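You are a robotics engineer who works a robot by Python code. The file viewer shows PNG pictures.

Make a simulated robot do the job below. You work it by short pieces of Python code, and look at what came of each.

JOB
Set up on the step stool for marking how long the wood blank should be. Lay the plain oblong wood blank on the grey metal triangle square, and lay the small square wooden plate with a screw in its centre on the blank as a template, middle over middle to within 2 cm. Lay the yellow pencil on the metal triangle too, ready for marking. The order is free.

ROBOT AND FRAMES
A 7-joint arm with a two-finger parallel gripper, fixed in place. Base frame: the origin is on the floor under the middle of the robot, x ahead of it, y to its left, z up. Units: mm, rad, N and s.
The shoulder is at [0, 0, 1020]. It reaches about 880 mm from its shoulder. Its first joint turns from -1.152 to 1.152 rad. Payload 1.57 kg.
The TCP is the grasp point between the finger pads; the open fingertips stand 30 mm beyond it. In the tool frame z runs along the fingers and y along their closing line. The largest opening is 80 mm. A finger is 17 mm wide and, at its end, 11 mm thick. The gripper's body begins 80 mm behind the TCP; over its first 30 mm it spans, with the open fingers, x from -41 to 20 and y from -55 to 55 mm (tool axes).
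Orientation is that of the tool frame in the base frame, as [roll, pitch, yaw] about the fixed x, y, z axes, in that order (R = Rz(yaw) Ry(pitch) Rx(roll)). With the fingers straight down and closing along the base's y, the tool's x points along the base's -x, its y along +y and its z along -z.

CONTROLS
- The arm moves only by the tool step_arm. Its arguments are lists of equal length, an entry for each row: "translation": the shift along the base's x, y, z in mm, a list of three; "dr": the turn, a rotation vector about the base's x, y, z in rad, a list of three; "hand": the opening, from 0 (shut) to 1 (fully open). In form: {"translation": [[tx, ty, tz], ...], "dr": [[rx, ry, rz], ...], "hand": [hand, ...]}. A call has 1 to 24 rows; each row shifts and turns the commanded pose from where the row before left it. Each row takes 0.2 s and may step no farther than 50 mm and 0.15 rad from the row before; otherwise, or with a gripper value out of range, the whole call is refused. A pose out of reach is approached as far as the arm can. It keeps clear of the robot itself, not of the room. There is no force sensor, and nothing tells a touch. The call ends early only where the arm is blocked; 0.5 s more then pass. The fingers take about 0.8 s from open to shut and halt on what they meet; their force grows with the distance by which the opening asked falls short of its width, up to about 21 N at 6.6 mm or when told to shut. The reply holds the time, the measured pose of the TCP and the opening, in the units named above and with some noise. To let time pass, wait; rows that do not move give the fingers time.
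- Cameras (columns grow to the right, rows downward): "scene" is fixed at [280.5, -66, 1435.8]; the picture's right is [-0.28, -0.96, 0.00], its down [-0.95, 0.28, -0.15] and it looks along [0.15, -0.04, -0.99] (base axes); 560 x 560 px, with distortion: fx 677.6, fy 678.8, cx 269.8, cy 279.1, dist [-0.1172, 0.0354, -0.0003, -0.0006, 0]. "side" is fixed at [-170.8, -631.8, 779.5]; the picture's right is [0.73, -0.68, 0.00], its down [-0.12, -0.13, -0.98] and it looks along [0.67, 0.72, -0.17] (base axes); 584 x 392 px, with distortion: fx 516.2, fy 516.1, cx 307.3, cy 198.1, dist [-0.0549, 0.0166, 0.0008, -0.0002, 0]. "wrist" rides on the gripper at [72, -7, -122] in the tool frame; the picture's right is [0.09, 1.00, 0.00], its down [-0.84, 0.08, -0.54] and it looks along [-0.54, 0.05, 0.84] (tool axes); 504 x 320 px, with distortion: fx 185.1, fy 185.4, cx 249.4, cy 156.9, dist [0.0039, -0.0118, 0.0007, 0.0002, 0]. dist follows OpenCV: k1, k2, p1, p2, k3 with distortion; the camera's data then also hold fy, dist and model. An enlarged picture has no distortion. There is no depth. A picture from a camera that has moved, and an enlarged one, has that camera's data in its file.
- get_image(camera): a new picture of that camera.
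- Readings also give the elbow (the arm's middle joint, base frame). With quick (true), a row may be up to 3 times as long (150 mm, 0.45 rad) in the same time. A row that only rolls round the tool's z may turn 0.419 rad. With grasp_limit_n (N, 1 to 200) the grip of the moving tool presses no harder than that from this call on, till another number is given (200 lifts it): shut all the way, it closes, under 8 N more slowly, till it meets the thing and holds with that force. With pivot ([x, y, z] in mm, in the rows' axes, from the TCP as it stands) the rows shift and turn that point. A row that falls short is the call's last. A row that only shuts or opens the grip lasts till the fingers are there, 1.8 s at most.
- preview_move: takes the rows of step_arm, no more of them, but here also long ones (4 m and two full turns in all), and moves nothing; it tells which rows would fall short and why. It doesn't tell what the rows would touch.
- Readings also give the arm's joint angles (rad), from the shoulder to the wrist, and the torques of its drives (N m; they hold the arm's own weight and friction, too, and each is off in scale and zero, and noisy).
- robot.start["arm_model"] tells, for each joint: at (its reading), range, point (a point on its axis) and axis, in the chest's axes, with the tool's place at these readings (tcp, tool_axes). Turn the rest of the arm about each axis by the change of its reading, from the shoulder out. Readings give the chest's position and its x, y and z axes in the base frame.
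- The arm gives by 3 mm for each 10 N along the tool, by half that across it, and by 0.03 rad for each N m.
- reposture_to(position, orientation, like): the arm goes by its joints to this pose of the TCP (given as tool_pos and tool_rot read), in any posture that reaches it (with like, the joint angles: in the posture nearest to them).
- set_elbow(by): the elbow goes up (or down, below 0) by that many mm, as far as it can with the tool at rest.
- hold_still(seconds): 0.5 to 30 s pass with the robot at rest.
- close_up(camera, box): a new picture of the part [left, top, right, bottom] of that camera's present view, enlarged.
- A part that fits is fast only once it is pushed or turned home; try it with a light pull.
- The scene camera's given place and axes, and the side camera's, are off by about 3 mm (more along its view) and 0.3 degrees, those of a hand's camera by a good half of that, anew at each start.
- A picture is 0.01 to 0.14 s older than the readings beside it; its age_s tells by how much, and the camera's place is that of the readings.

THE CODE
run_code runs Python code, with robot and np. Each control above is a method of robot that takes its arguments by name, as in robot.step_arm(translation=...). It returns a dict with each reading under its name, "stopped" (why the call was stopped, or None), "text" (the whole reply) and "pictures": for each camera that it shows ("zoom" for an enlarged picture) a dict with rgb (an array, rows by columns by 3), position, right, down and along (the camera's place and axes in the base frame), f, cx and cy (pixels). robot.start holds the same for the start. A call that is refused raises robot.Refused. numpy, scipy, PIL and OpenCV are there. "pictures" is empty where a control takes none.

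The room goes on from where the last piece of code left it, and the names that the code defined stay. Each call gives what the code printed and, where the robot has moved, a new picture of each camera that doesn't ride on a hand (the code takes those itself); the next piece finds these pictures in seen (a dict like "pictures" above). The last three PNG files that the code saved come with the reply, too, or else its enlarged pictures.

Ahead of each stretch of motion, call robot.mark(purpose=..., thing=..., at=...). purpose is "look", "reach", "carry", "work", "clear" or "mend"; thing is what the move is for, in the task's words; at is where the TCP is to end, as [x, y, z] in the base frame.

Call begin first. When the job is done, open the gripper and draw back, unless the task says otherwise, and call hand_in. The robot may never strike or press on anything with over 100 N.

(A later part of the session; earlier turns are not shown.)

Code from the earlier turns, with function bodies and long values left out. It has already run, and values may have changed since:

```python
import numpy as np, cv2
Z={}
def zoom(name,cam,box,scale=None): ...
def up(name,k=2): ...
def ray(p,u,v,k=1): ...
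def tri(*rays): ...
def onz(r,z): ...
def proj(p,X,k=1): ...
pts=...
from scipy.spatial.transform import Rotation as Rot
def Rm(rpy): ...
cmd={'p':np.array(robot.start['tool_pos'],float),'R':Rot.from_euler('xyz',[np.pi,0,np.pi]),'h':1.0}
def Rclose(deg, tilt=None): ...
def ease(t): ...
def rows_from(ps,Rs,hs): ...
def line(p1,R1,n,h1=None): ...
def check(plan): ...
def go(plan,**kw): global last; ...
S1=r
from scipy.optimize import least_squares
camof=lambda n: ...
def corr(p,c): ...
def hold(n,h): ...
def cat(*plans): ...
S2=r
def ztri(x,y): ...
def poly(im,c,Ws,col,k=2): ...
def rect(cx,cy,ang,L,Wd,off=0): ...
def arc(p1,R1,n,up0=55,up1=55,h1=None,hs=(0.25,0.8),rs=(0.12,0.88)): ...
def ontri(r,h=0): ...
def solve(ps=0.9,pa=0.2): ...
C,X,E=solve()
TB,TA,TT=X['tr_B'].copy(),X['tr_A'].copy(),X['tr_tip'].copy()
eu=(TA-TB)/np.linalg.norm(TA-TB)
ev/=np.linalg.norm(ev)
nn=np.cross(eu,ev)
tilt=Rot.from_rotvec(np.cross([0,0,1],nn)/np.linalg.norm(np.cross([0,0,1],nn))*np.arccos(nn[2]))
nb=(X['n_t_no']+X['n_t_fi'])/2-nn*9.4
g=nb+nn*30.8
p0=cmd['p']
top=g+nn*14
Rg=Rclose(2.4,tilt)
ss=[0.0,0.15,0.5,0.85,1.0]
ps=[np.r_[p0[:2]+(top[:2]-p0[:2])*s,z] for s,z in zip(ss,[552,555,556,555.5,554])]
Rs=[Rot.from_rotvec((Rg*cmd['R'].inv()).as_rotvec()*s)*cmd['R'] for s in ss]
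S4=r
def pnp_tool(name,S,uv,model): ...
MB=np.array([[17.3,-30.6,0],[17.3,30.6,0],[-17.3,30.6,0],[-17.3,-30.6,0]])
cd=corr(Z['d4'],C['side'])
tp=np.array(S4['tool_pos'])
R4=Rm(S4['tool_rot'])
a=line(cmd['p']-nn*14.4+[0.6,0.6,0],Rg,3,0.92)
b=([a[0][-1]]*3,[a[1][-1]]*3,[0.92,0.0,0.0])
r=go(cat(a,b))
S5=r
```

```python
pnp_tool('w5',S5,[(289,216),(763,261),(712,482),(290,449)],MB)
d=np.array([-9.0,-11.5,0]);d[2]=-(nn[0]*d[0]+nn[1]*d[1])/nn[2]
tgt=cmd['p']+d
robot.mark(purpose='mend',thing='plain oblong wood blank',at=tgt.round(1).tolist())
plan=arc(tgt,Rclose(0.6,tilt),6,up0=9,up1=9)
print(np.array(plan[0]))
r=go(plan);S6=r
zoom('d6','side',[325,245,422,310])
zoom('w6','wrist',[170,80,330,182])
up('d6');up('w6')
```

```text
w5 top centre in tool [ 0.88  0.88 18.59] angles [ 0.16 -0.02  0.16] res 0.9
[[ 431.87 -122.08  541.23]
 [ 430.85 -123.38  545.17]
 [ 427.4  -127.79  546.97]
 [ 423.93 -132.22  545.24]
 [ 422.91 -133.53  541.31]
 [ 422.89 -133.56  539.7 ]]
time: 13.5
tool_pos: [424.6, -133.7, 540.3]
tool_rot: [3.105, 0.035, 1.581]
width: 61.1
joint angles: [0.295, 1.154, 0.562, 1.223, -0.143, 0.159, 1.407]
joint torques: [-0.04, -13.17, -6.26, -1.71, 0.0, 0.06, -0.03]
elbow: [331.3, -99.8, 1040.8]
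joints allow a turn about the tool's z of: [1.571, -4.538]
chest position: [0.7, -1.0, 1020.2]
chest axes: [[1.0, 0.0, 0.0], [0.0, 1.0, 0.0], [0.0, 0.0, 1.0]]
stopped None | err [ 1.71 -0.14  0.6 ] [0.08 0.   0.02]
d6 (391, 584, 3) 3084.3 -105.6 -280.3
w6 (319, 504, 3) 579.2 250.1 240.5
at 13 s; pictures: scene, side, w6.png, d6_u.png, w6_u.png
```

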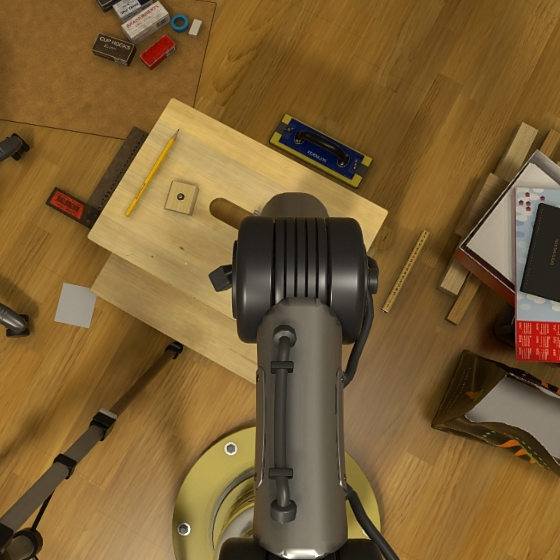

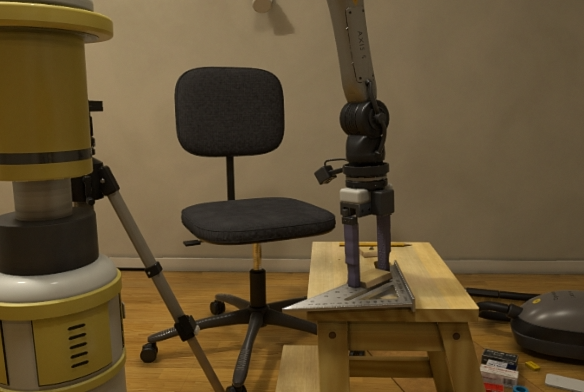

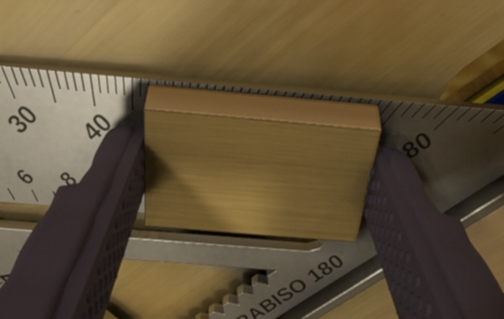

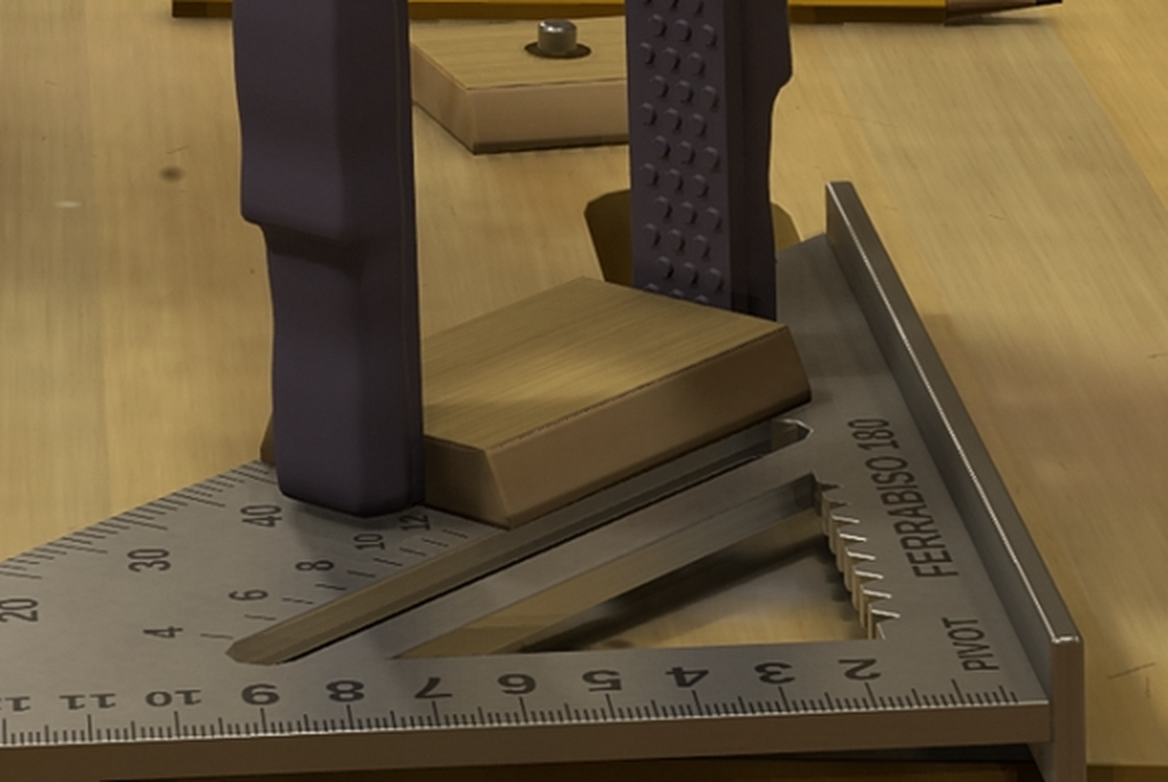

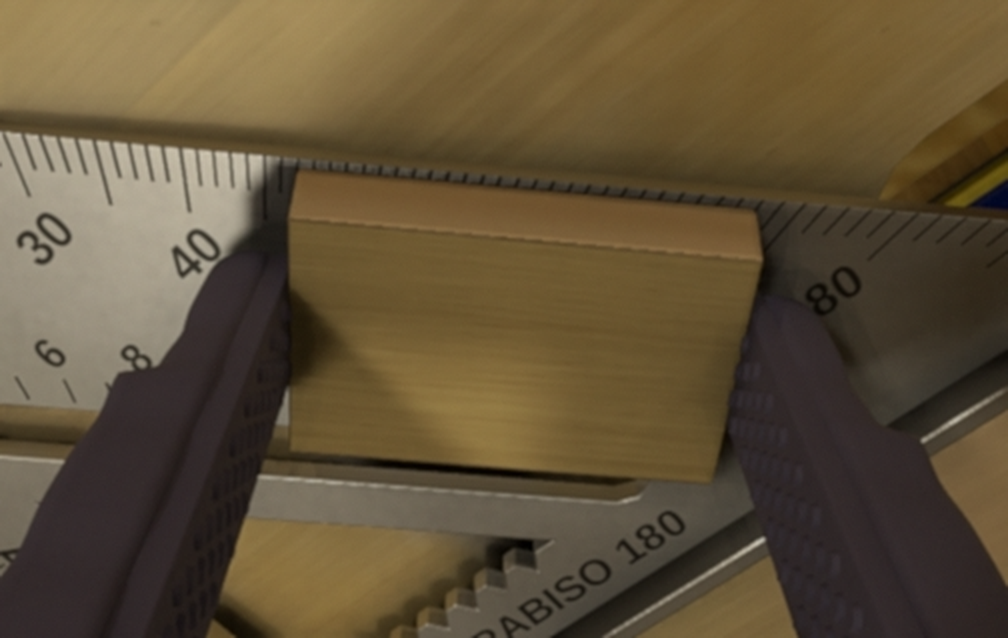

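```python
robot.mark(purpose='clear',thing='plain oblong wood blank',at=(cmd['p']).round(1).tolist())
r=go(hold(1,0.92))
assert r['width']>68
pl_c=(X['pl_t1']+X['pl_t2']+X['pl_t3']+X['pl_t4'])/4
ax=(X['pl_t1']-X['pl_t4']+X['pl_t2']-X['pl_t3'])/2;pl_ang=np.degrees(np.arctan2(ax[1],ax[0]));print(pl_c,pl_ang,np.linalg.norm(ax))
robot.mark(purpose='reach',thing='small square wooden plate with a screw',at=[round(pl_c[0],1),round(pl_c[1],1),531.0])
plan=arc([pl_c[0],pl_c[1],548],Rclose(pl_ang),12,up0=60,up1=40,h1=0.7,hs=(0.35,0.75),rs=(0.17,0.9))
print(np.array(plan[0]))
pv=robot.preview_move(**rows_from(*plan))['text'];print(pv)
assert 'every row' in pv
r=go(plan);S7=r
zoom('d7','side',[325,230,422,295])
zoom('w7','wrist',[170,80,330,182])
up('d7');up('w7')
```

```text
time: 14.2
tool_pos: [424.6, -133.5, 540.2]
tool_rot: [3.105, 0.035, 1.581]
width: 74.0
joint angles: [0.293, 1.154, 0.56, 1.223, -0.143, 0.159, 1.407]
joint torques: [0.35, -13.59, -6.72, -1.87, 0.01, -0.05, -0.03]
elbow: [331.3, -99.8, 1040.8]
joints allow a turn about the tool's z of: [1.571, -4.538]
chest position: [0.7, -1.0, 1020.2]
chest axes: [[1.0, 0.0, 0.0], [0.0, 1.0, 0.0], [0.0, 0.0, 1.0]]
stopped None | err [1.71 0.06 0.5 ] [0.08 0.   0.02]
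[568.26 -18.07 509.65] -30.335878104715025 41.40565618720298
[[ 422.9  -133.55  543.57]
 [ 423.82 -132.82  554.82]
 [ 431.45 -126.76  569.55]
 [ 448.14 -113.49  579.06]
 [ 469.26  -96.72  583.49]
 [ 492.23  -78.47  584.55]
 [ 515.18  -60.24  582.98]
 [ 536.38  -43.4   579.05]
 [ 554.03  -29.37  572.56]
 [ 565.54  -20.23  562.49]
 [ 568.21  -18.11  551.87]
 [ 568.26  -18.07  548.  ]]
every row is in reach
time: 17.1
tool_pos: [569.0, -18.4, 550.3]
tool_rot: [3.141, 0.001, 1.043]
width: 56.0
joint angles: [0.031, 1.496, 0.234, 0.723, -0.002, 0.693, 2.066]
joint torques: [0.33, -16.53, -8.17, -3.27, 0.03, -0.08, -0.07]
elbow: [363.1, -11.6, 978.0]
joints allow a turn about the tool's z of: [0.873, -5.061]
chest position: [0.7, -1.0, 1020.2]
chest axes: [[1.0, 0.0, 0.0], [0.0, 1.0, 0.0], [0.0, 0.0, 1.0]]
stopped None | err [ 0.74 -0.33  2.3 ] [-0.07 -0.    0.1 ]
d7 (391, 584, 3) 3090.7 -105.8 -191.2
w7 (319, 504, 3) 579.2 250.1 240.5
at 17 s; pictures: scene, side, w7.png, d7_u.png, w7_u.png
```

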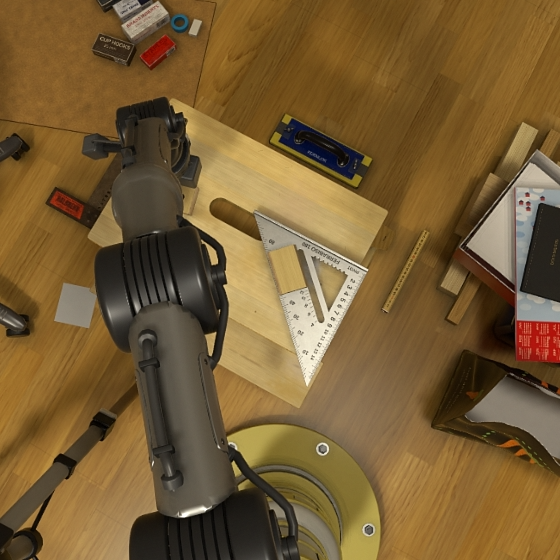

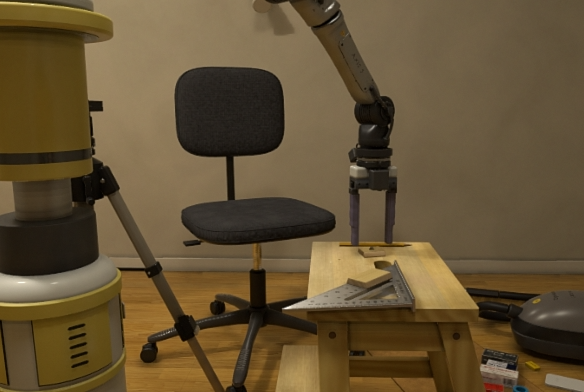

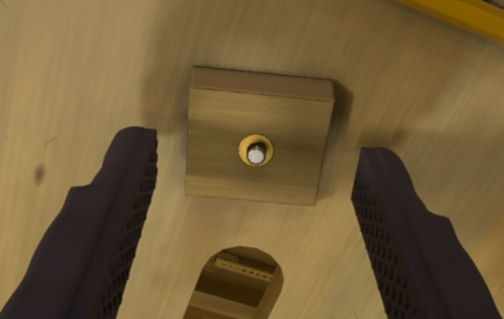

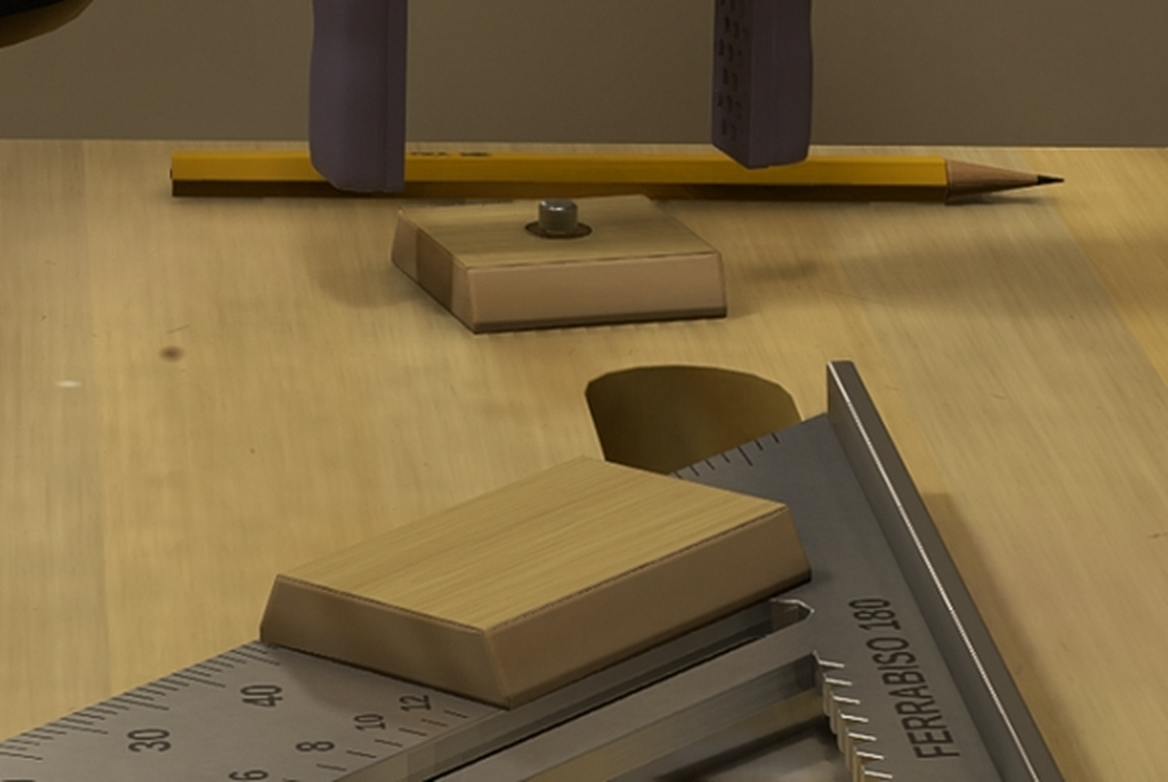

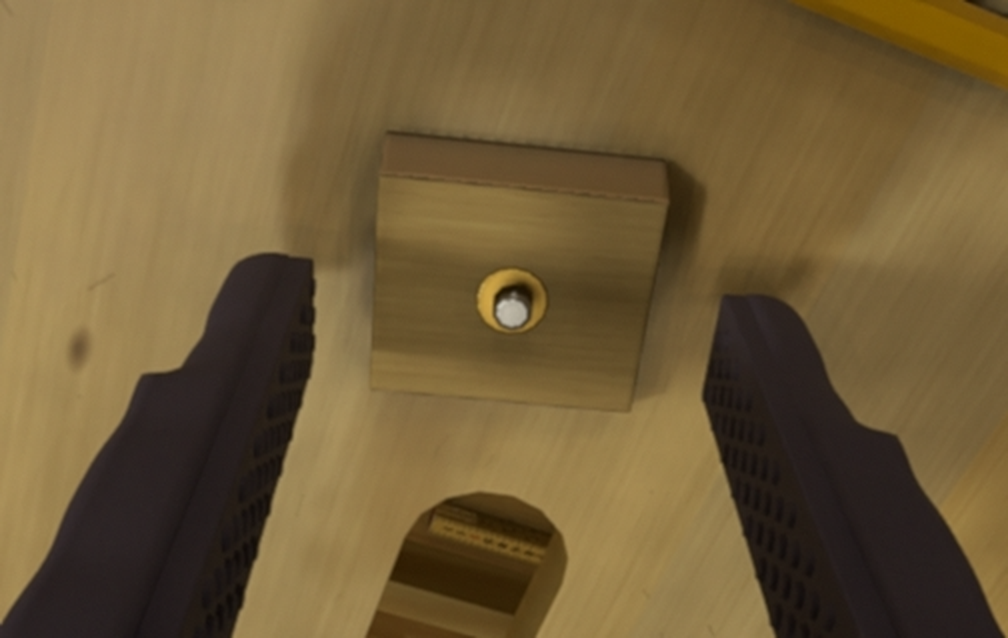

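```python
MP=np.array([[17.3,-20.7,0],[17.3,20.7,0],[-17.3,20.7,0],[-17.3,-20.7,0]])
x=pnp_tool('w7',S7,[(379,175),(669,202),(630,410),(371,389)],MP)
cd=corr(Z['d7'],C['side']);tp=np.array(S7['tool_pos']);R7=Rm(S7['tool_rot'])
for sy in (1,-1):
  for sx in(1,-1):
    W=tp+R7@np.array([sx*8,sy*29.2,29.9]);print(sx,sy,W,proj(cd,W,2))
cw=corr(Z['w7'],C['wrist'])
for n,uv in zip(['pl_t4','pl_t1','pl_t2','pl_t3'],[(379,175),(669,202),(630,410),(371,389)]):
    a,u,v,k=pts[n][1]
    Xp,e=tri(ray(cw,*uv,2),ray(corr(Z[a],C['side']),u,v,k));print(n,Xp,e,R7.T@(Xp-tp))
zoom('s7','scene',[245,215,340,310]);up('s7')
fb=[ontri(ray(cd,*q,2),9.4) for q in [(277,575),(484,631),(787,506),(584,456)]]
print(np.array(fb),np.mean(fb,axis=0))
```

```text
w7 top centre in tool [ 2.08  1.52 38.59] angles [0.23 0.21 0.39] res 0.7
1 1 [598.26 -26.23 520.41] [719.5  141.95]
-1 1 [590.2  -40.05 520.43] [756.37 167.23]
1 -1 [547.8    3.18 520.37] [373.06 163.48]
-1 -1 [539.74 -10.64 520.39] [404.91 189.44]
pl_t4 [561.01   7.73 508.71] [0.7, 0.7] [ 18.6  -20.09  41.56]
pl_t1 [597.41 -13.27 509.27] [0.92, 0.92] [18.78 21.94 41.02]
pl_t2 [579.49 -42.95 509.44] [1.06, 1.06] [-15.88  21.4   40.89]
pl_t3 [543.43 -22.09 509.48] [0.89, 0.89] [-16.03 -20.26  40.82]
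s7 (560, 560, 3) 3984.1 146.0 377.6
[[ 395.08 -116.54  517.5 ]
 [ 395.4  -151.09  518.76]
 [ 456.66 -150.43  521.  ]
 [ 456.73 -116.04  519.77]] [ 425.97 -133.53  519.26]
at 17 s; pictures: s7.png, s7_u.png
```

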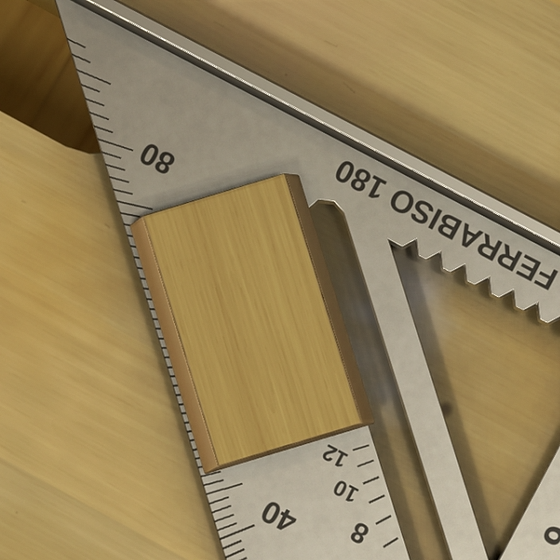

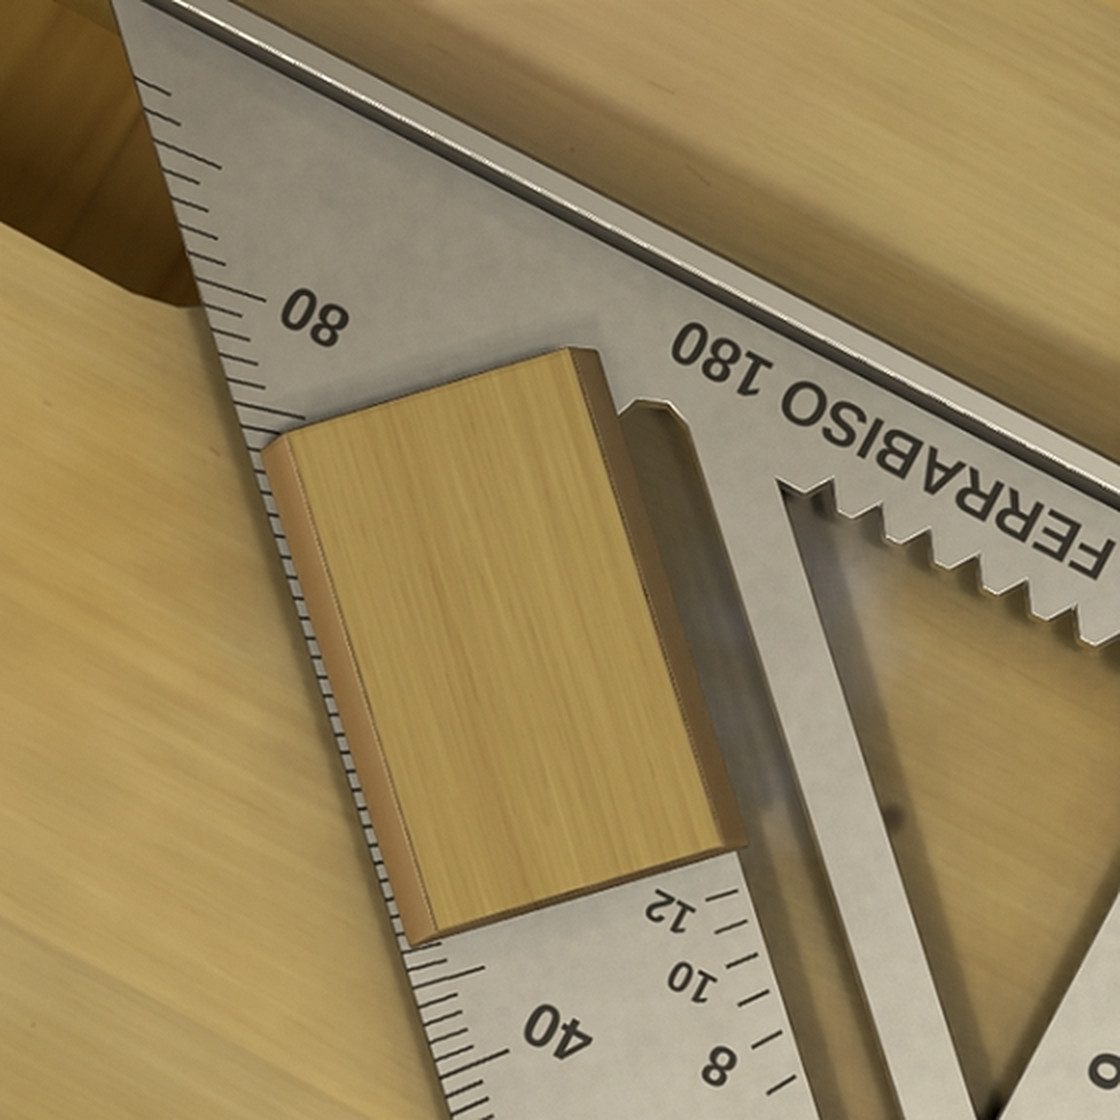

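```python
a=line([cmd['p'][0]+1.4,cmd['p'][1]+0.7,529.4],Rclose(pl_ang),3,0.7)
b=([a[0][-1]]*3,[a[1][-1]]*3,[0.7,0.0,0.0])
r=go(cat(a,b));S8=r
zoom('d8','side',[325,230,422,295])
zoom('w8','wrist',[170,80,330,182])
up('d8');up('w8')
```

```text
time: 19.0
tool_pos: [569.1, -18.0, 530.3]
tool_rot: [-3.14, 0.001, 1.043]
width: 40.9
joint angles: [0.03, 1.576, 0.202, 0.651, -0.002, 0.714, 2.068]
joint torques: [0.56, -16.06, -8.34, -3.55, 0.05, -0.02, -0.05]
elbow: [359.8, -9.1, 951.5]
joints allow a turn about the tool's z of: [0.873, -5.061]
chest position: [0.7, -1.0, 1020.2]
chest axes: [[1.0, 0.0, 0.0], [0.0, 1.0, 0.0], [0.0, 0.0, 1.0]]
stopped None | err [-0.56 -0.63  0.9 ] [-0.    0.11  0.1 ]
d8 (391, 584, 3) 3090.7 -105.8 -191.2
w8 (319, 504, 3) 579.2 250.1 240.5
at 19 s; pictures: scene, side, w8.png, d8_u.png, w8_u.png
```

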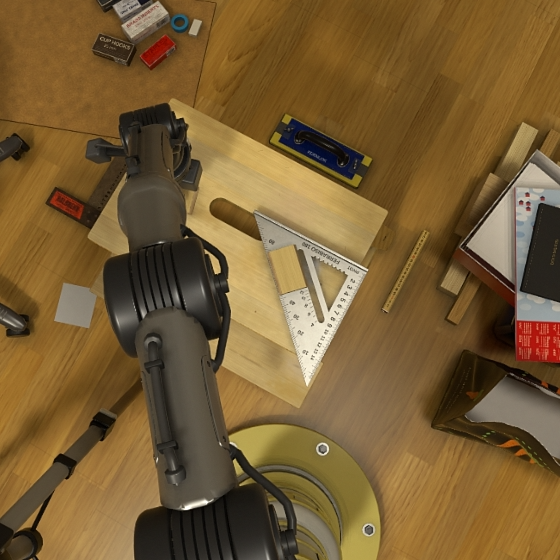

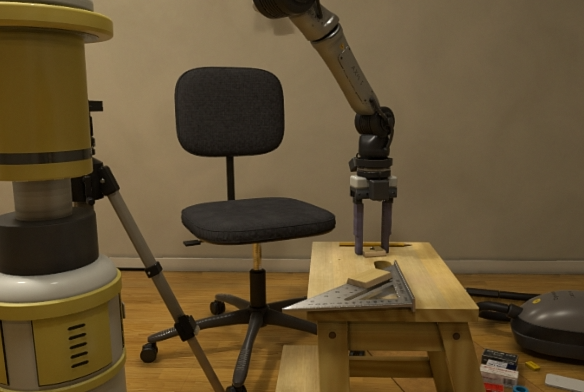

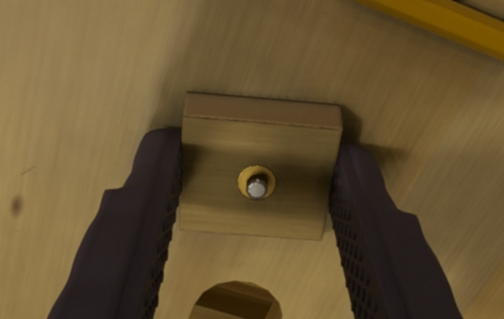

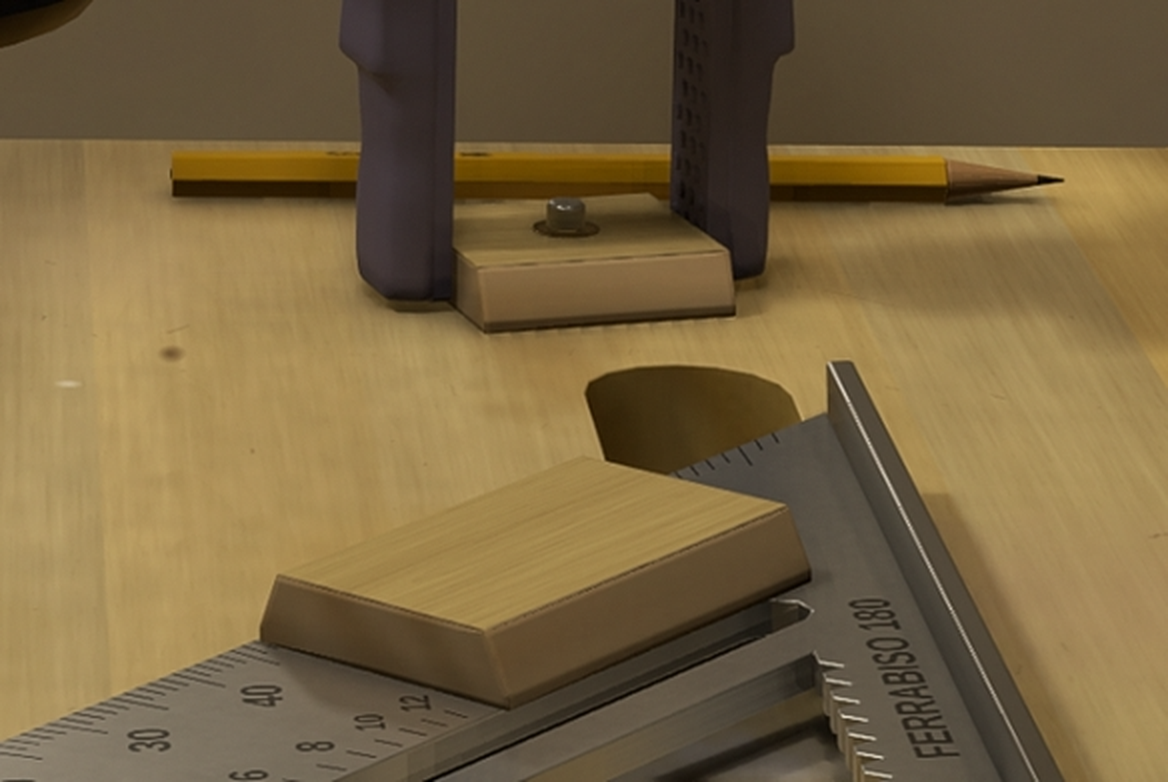

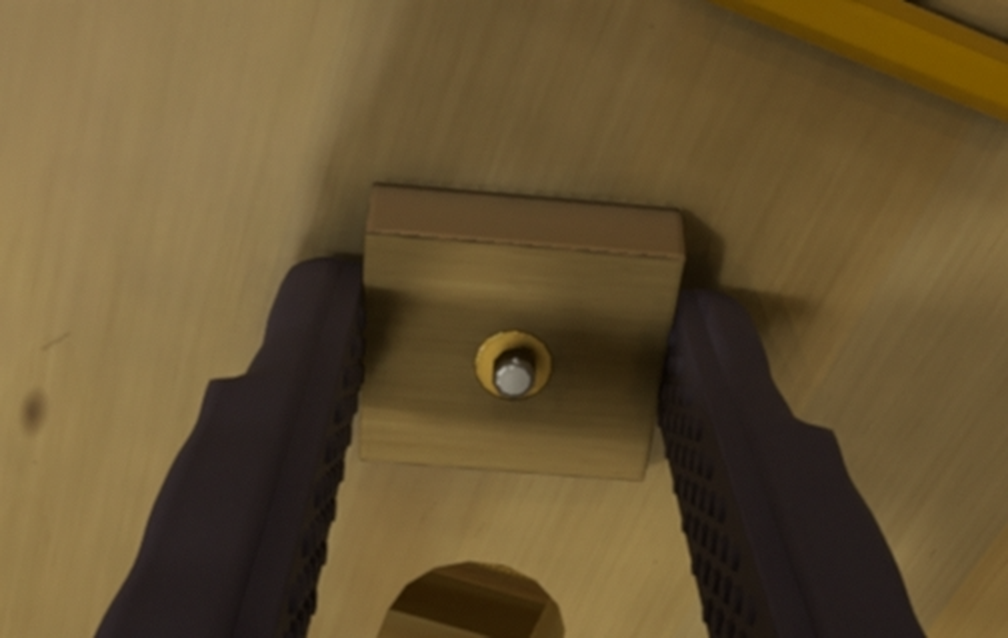

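```python
x8=pnp_tool('w8',S8,[(366,232),(685,258),(643,480),(360,458)],MP)
cs=corr(Z['s7'],C['scene'])
fb2=np.array([ontri(ray(cs,*q,2),9.4) for q in [(437,931),(724,847),(569,347),(285,433)]]);print(fb2,fb2.mean(0))
bt=(np.mean(fb,axis=0)+fb2.mean(0))/2
Rp=Rclose(0.6,tilt)
tcp_p=bt+nn*30.5-Rp.as_matrix()@np.array([x8[0]-0.7,0,0])
print(bt,tcp_p)
robot.mark(purpose='carry',thing='small square wooden plate with a screw',at=tcp_p.round(1).tolist())
plan=arc(tcp_p+[-0.5,0.3,1.0],Rp,13,up0=62,up1=40,rs=(0.15,0.85))
print(np.array(plan[0]))
pv=robot.preview_move(**rows_from(*plan))['text'];print(pv)
assert 'every row' in pv
r=go(plan);S9=r
zoom('d9','side',[325,245,422,310])
zoom('w9','wrist',[170,80,330,182])
up('d9');up('w9')
```

```text
w8 top centre in tool [ 1.06  2.31 18.52] angles [-0.27  0.03  0.33] res 0.7
[[ 394.16 -117.39  517.5 ]
 [ 394.27 -152.32  518.76]
 [ 456.07 -151.45  521.02]
 [ 455.61 -116.53  519.74]] [ 425.03 -134.42  519.26]
[ 425.5  -133.97  519.26] [ 424.38 -133.24  549.73]
[[ 569.66  -17.38  532.72]
 [ 569.13  -17.79  542.47]
 [ 564.34  -21.59  556.68]
 [ 551.31  -31.91  568.6 ]
 [ 533.12  -46.34  575.97]
 [ 512.4   -62.76  580.1 ]
 [ 490.84  -79.85  581.72]
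 [ 469.88  -96.47  581.12]
 [ 450.89 -111.52  578.3 ]
 [ 435.34 -123.85  572.8 ]
 [ 425.76 -131.44  563.43]
 [ 423.91 -132.91  554.05]
 [ 423.88 -132.94  550.73]]
every row is in reach
time: 21.9
tool_pos: [423.9, -134.7, 551.8]
tool_rot: [3.102, 0.036, 1.576]
width: 40.9
joint angles: [0.295, 1.107, 0.592, 1.23, -0.14, 0.166, 1.407]
joint torques: [0.24, -13.92, -6.64, -1.75, -0.06, -0.06, 0.01]
elbow: [331.8, -99.8, 1050.4]
joints allow a turn about the tool's z of: [1.571, -4.538]
chest position: [0.7, -1.0, 1020.2]
chest axes: [[1.0, 0.0, 0.0], [0.0, 1.0, 0.0], [0.0, 0.0, 1.0]]
stopped None | err [ 0.02 -1.76  1.07] [ 0.02 -0.17 -0.26]
d9 (391, 584, 3) 3084.3 -105.6 -280.3
w9 (319, 504, 3) 579.2 250.1 240.5
at 22 s; pictures: scene, side, w9.png, d9_u.png, w9_u.png
```

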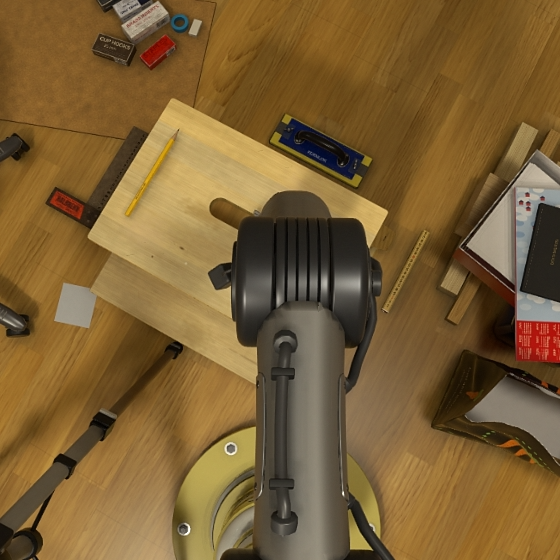

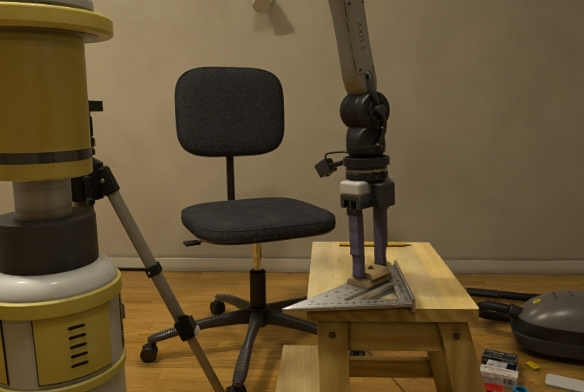

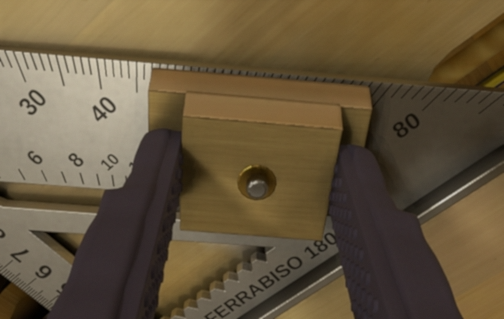

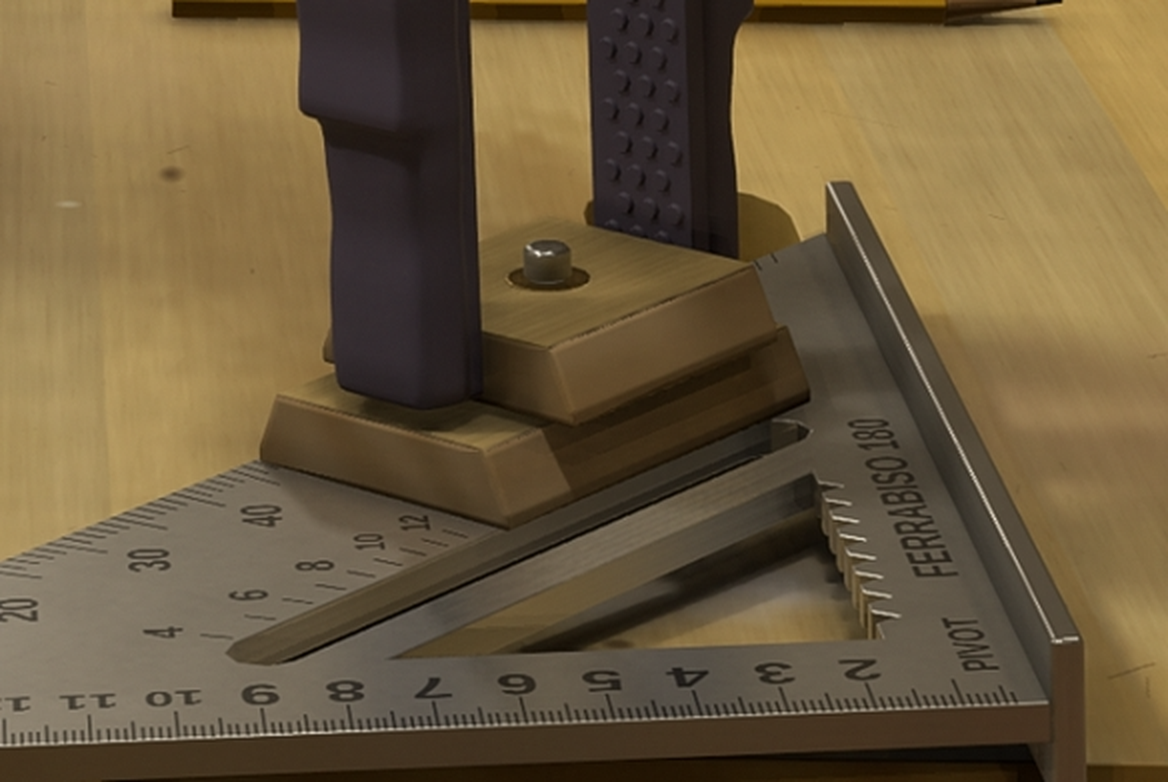

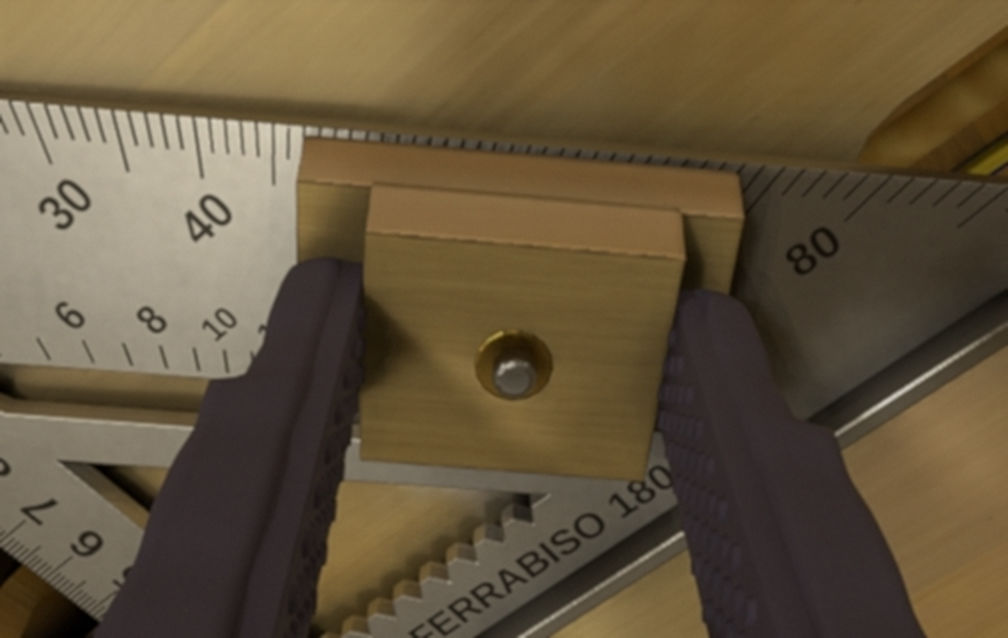

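```python
pnp_tool('w9',S9,[(298,180),(744,218),(739,174),(304,138)],np.array([[17.3,-30.6,0],[17.3,30.6,0],[20.5,30.6,9.4],[20.5,-30.6,9.4]]))
pnp_tool('w6',S6,[(289,216),(763,261),(757,211),(298,170)],np.array([[17.3,-30.6,0],[17.3,30.6,0],[20.5,30.6,9.4],[20.5,-30.6,9.4]]))
pnp_tool('w9',S9,[(366,232),(685,258),(643,480),(360,458)],MP)
a=line(cmd['p']+[0,1.3,-1.9],cmd['R'],2)
r=go(a)
robot.mark(purpose='clear',thing='small square wooden plate with a screw',at=(cmd['p']).round(1).tolist())
r=go(hold(1,0.66));S10=r
zoom('d10','side',[325,245,422,310])
zoom('w10','wrist',[170,80,330,182])
up('d10');up('w10')
```

```text
w9 top centre in tool [ 3.67  1.26 30.92] angles [-0.35  0.14 -0.24] res 2.0
w6 top centre in tool [ 0.73  0.21 17.65] angles [ 0.03 -0.11 -0.11] res 1.1
w9 top centre in tool [ 1.26  1.77 20.83] angles [-0.17  0.05  0.4 ] res 0.7
time: 22.6
tool_pos: [425.1, -133.1, 550.8]
tool_rot: [3.106, 0.038, 1.577]
width: 40.9
joint angles: [0.291, 1.11, 0.593, 1.223, -0.15, 0.169, 1.421]
joint torques: [-0.12, -12.89, -5.98, -1.67, 0.0, -0.06, 0.02]
elbow: [331.7, -100.8, 1048.1]
joints allow a turn about the tool's z of: [1.571, -4.538]
chest position: [0.7, -1.0, 1020.2]
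chest axes: [[1.0, 0.0, 0.0], [0.0, 1.0, 0.0], [0.0, 0.0, 1.0]]
stopped None | err [ 1.22 -1.46  1.97] [-0.09  0.06 -0.21]
time: 23.1
tool_pos: [424.8, -132.3, 549.7]
tool_rot: [3.105, 0.039, 1.576]
width: 53.3
joint angles: [0.29, 1.114, 0.593, 1.222, -0.152, 0.169, 1.424]
joint torques: [0.77, -14.18, -6.33, -1.46, 0.07, -0.12, -0.07]
elbow: [330.7, -96.5, 1047.8]
joints allow a turn about the tool's z of: [1.571, -4.538]
chest position: [0.7, -1.0, 1020.2]
chest axes: [[1.0, 0.0, 0.0], [0.0, 1.0, 0.0], [0.0, 0.0, 1.0]]
stopped None | err [ 0.92 -0.66  0.87] [-0.15 -0.   -0.26]
d10 (391, 584, 3) 3084.3 -105.6 -280.3
w10 (319, 504, 3) 579.2 250.1 240.5
at 23 s; pictures: scene, side, w10.png, d10_u.png, w10_u.png
```

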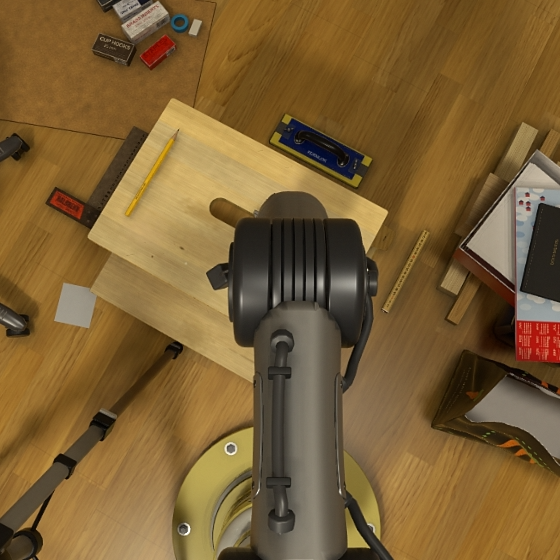

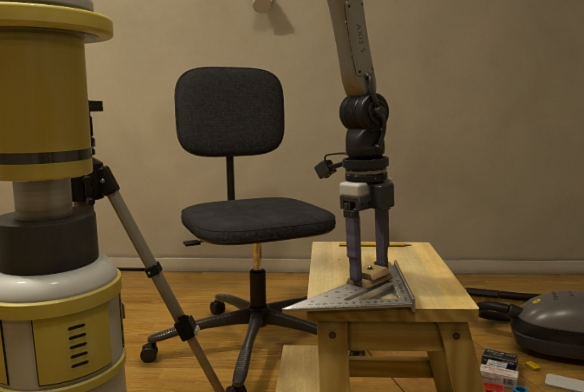

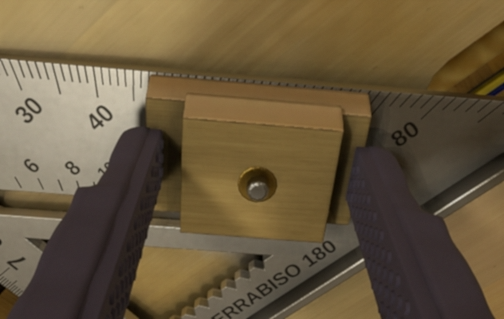

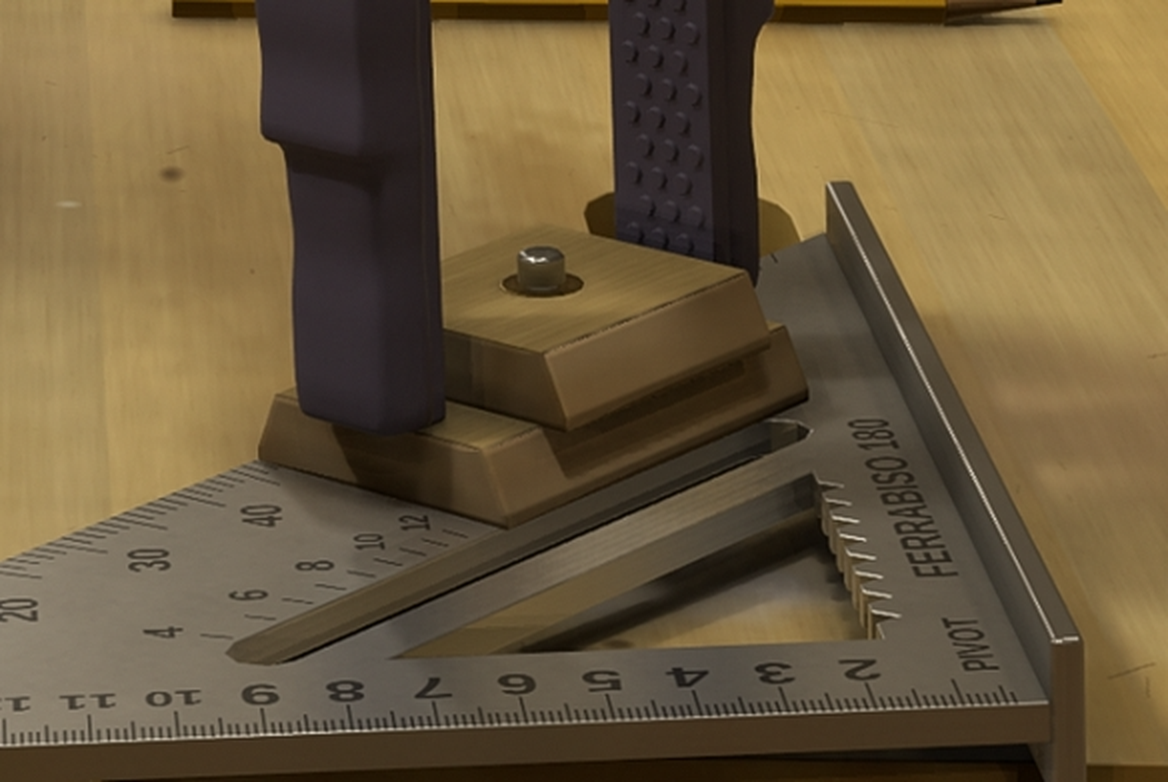

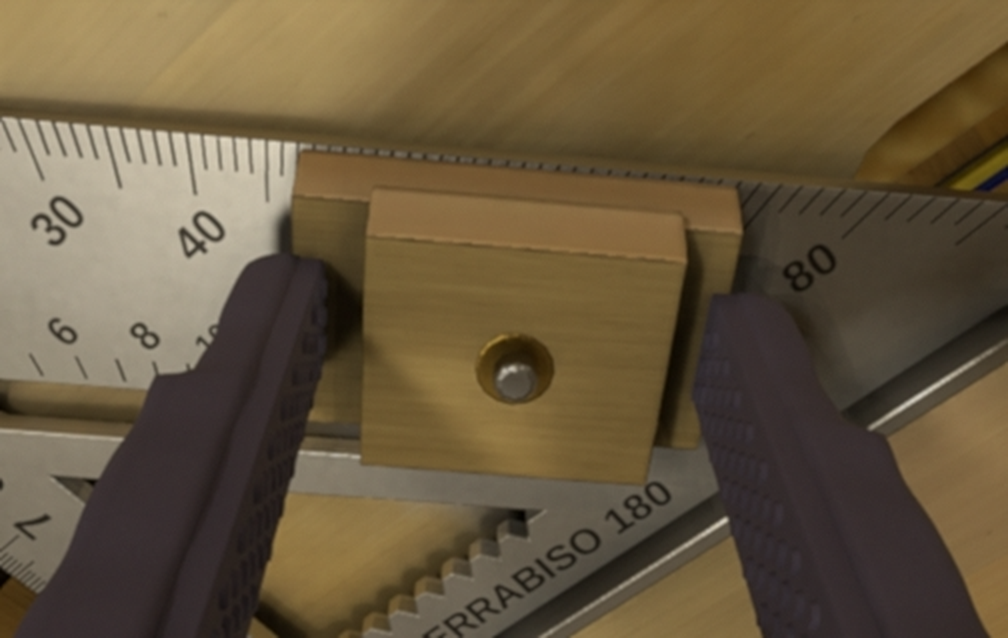

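```python
pe,pt=X['pen_end'],X['pen_tip'];pd=(pt-pe)/np.linalg.norm(pt-pe);pen_ang=np.degrees(np.arctan2(pd[1],pd[0]))
pg=pe+pd*68;print(pg,pen_ang,np.linalg.norm(pt-pe))
Rpen=Rclose(pen_ang+90)
plan=arc([pg[0],pg[1],545],Rpen,14,up0=62,up1=45,h1=0.3,hs=(0.35,0.75),rs=(0.2,0.9))
print(np.array(plan[0]))
full=cat(plan,([np.array([pg[0],pg[1],528.])],[Rpen],[0.3]))
pv=robot.preview_move(**rows_from(*full))['text'];print(pv)
assert 'every row' in pv
robot.mark(purpose='reach',thing='yellow pencil',at=[round(pg[0],1),round(pg[1],1),530.0])
r=go(plan);S11=r
zoom('d11','side',[325,230,422,295])
zoom('w11','wrist',[140,50,360,190])
up('d11');up('w11')
```

```text
[613.7   15.44 503.62] -44.90259135626724 149.06846959804594
[[ 423.89 -131.63  552.36]
 [ 424.72 -130.98  562.71]
 [ 431.86 -125.45  576.45]
 [ 447.86 -113.05  585.48]
 [ 468.66  -96.94  589.89]
 [ 492.16  -78.73  591.33]
 [ 516.93  -59.54  590.52]
 [ 541.62  -40.41  587.86]
 [ 564.91  -22.37  583.53]
 [ 585.47   -6.43  577.53]
 [ 601.89    6.28  569.48]
 [ 611.72   13.9   558.55]
 [ 613.67   15.41  548.53]
 [ 613.7    15.44  545.  ]]
would fall short: row 15 (row 15: the arm is stretched; short by 18.0 mm and 0.0 rad; no clear posture reaches the last pose from here; it does with the tool turned by [0.0, -0.524, 0.0] rad about the base axes)
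Traceback (most recent call last):
  File "code25", line 9, in <module>
    assert 'every row' in pv
           ^^^^^^^^^^^^^^^^^
AssertionError
at 23 s; pictures: scene, side
```

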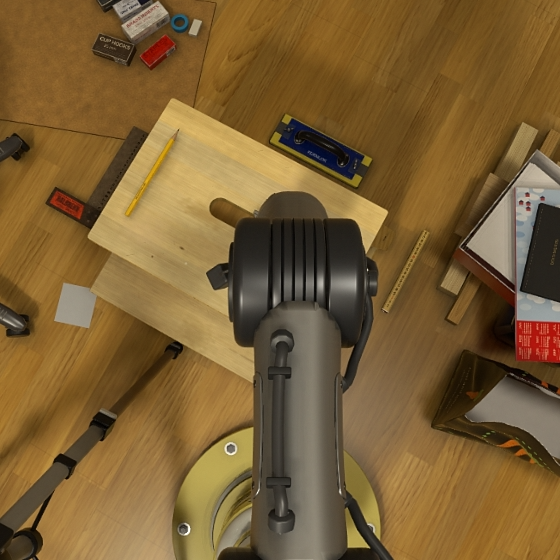

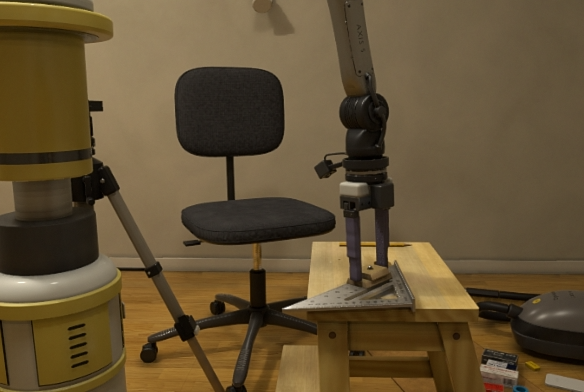

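```python
SG=48.0
pg=pe+pd*SG
cl=np.array([-pd[1],pd[0],0.])
lean=Rot.from_rotvec(-cl*np.radians(3))
Rpen=lean*Rclose(pen_ang+90);zt=Rpen.as_matrix()[:,2];print(zt,zt@pd)
tipc=np.array([pg[0],pg[1],500.2+0.7]);tcp_g=tipc-zt*30;print(tcp_g,np.linalg.norm(tcp_g-zt*221-[0.7,-1,1020.2]))
plan=arc(tcp_g+[0,0,14],Rpen,14,up0=62,up1=45,h1=0.3,hs=(0.35,0.75),rs=(0.2,0.9))
full=cat(plan,([tcp_g-[0,0,3]],[Rpen],[0.3]))
pv=robot.preview_move(**rows_from(*full))['text'];print(pv)
assert 'every row' in pv
robot.mark(purpose='reach',thing='yellow pencil',at=tcp_g.round(1).tolist())
r=go(plan);S11=r
zoom('d11','side',[325,230,422,295])
zoom('w11','wrist',[140,50,360,190])
up('d11');up('w11')
```

```text
[ 0.04 -0.04 -1.  ] 0.051807819031634034
[598.42  30.66 530.86] 649.07724510448
every row is in reach
time: 26.3
tool_pos: [599.0, 29.7, 547.0]
tool_rot: [3.139, 0.048, 2.356]
width: 24.3
joint angles: [-0.063, 1.646, 0.122, 0.545, -0.049, 0.796, 0.885]
joint torques: [0.83, -16.92, -8.66, -3.74, 0.01, -0.08, -0.08]
elbow: [361.4, 21.8, 941.9]
joints allow a turn about the tool's z of: [2.094, -3.84]
chest position: [0.7, -1.0, 1020.2]
chest axes: [[1.0, 0.0, 0.0], [0.0, 1.0, 0.0], [0.0, 0.0, 1.0]]
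stopped None | err [ 0.58 -0.96  2.14] [ 0.28  0.07 -0.1 ]
d11 (391, 584, 3) 3090.7 -105.8 -191.2
w11 (319, 504, 3) 421.0 250.7 243.8
at 26 s; pictures: scene, side, w11.png, d11_u.png, w11_u.png
```

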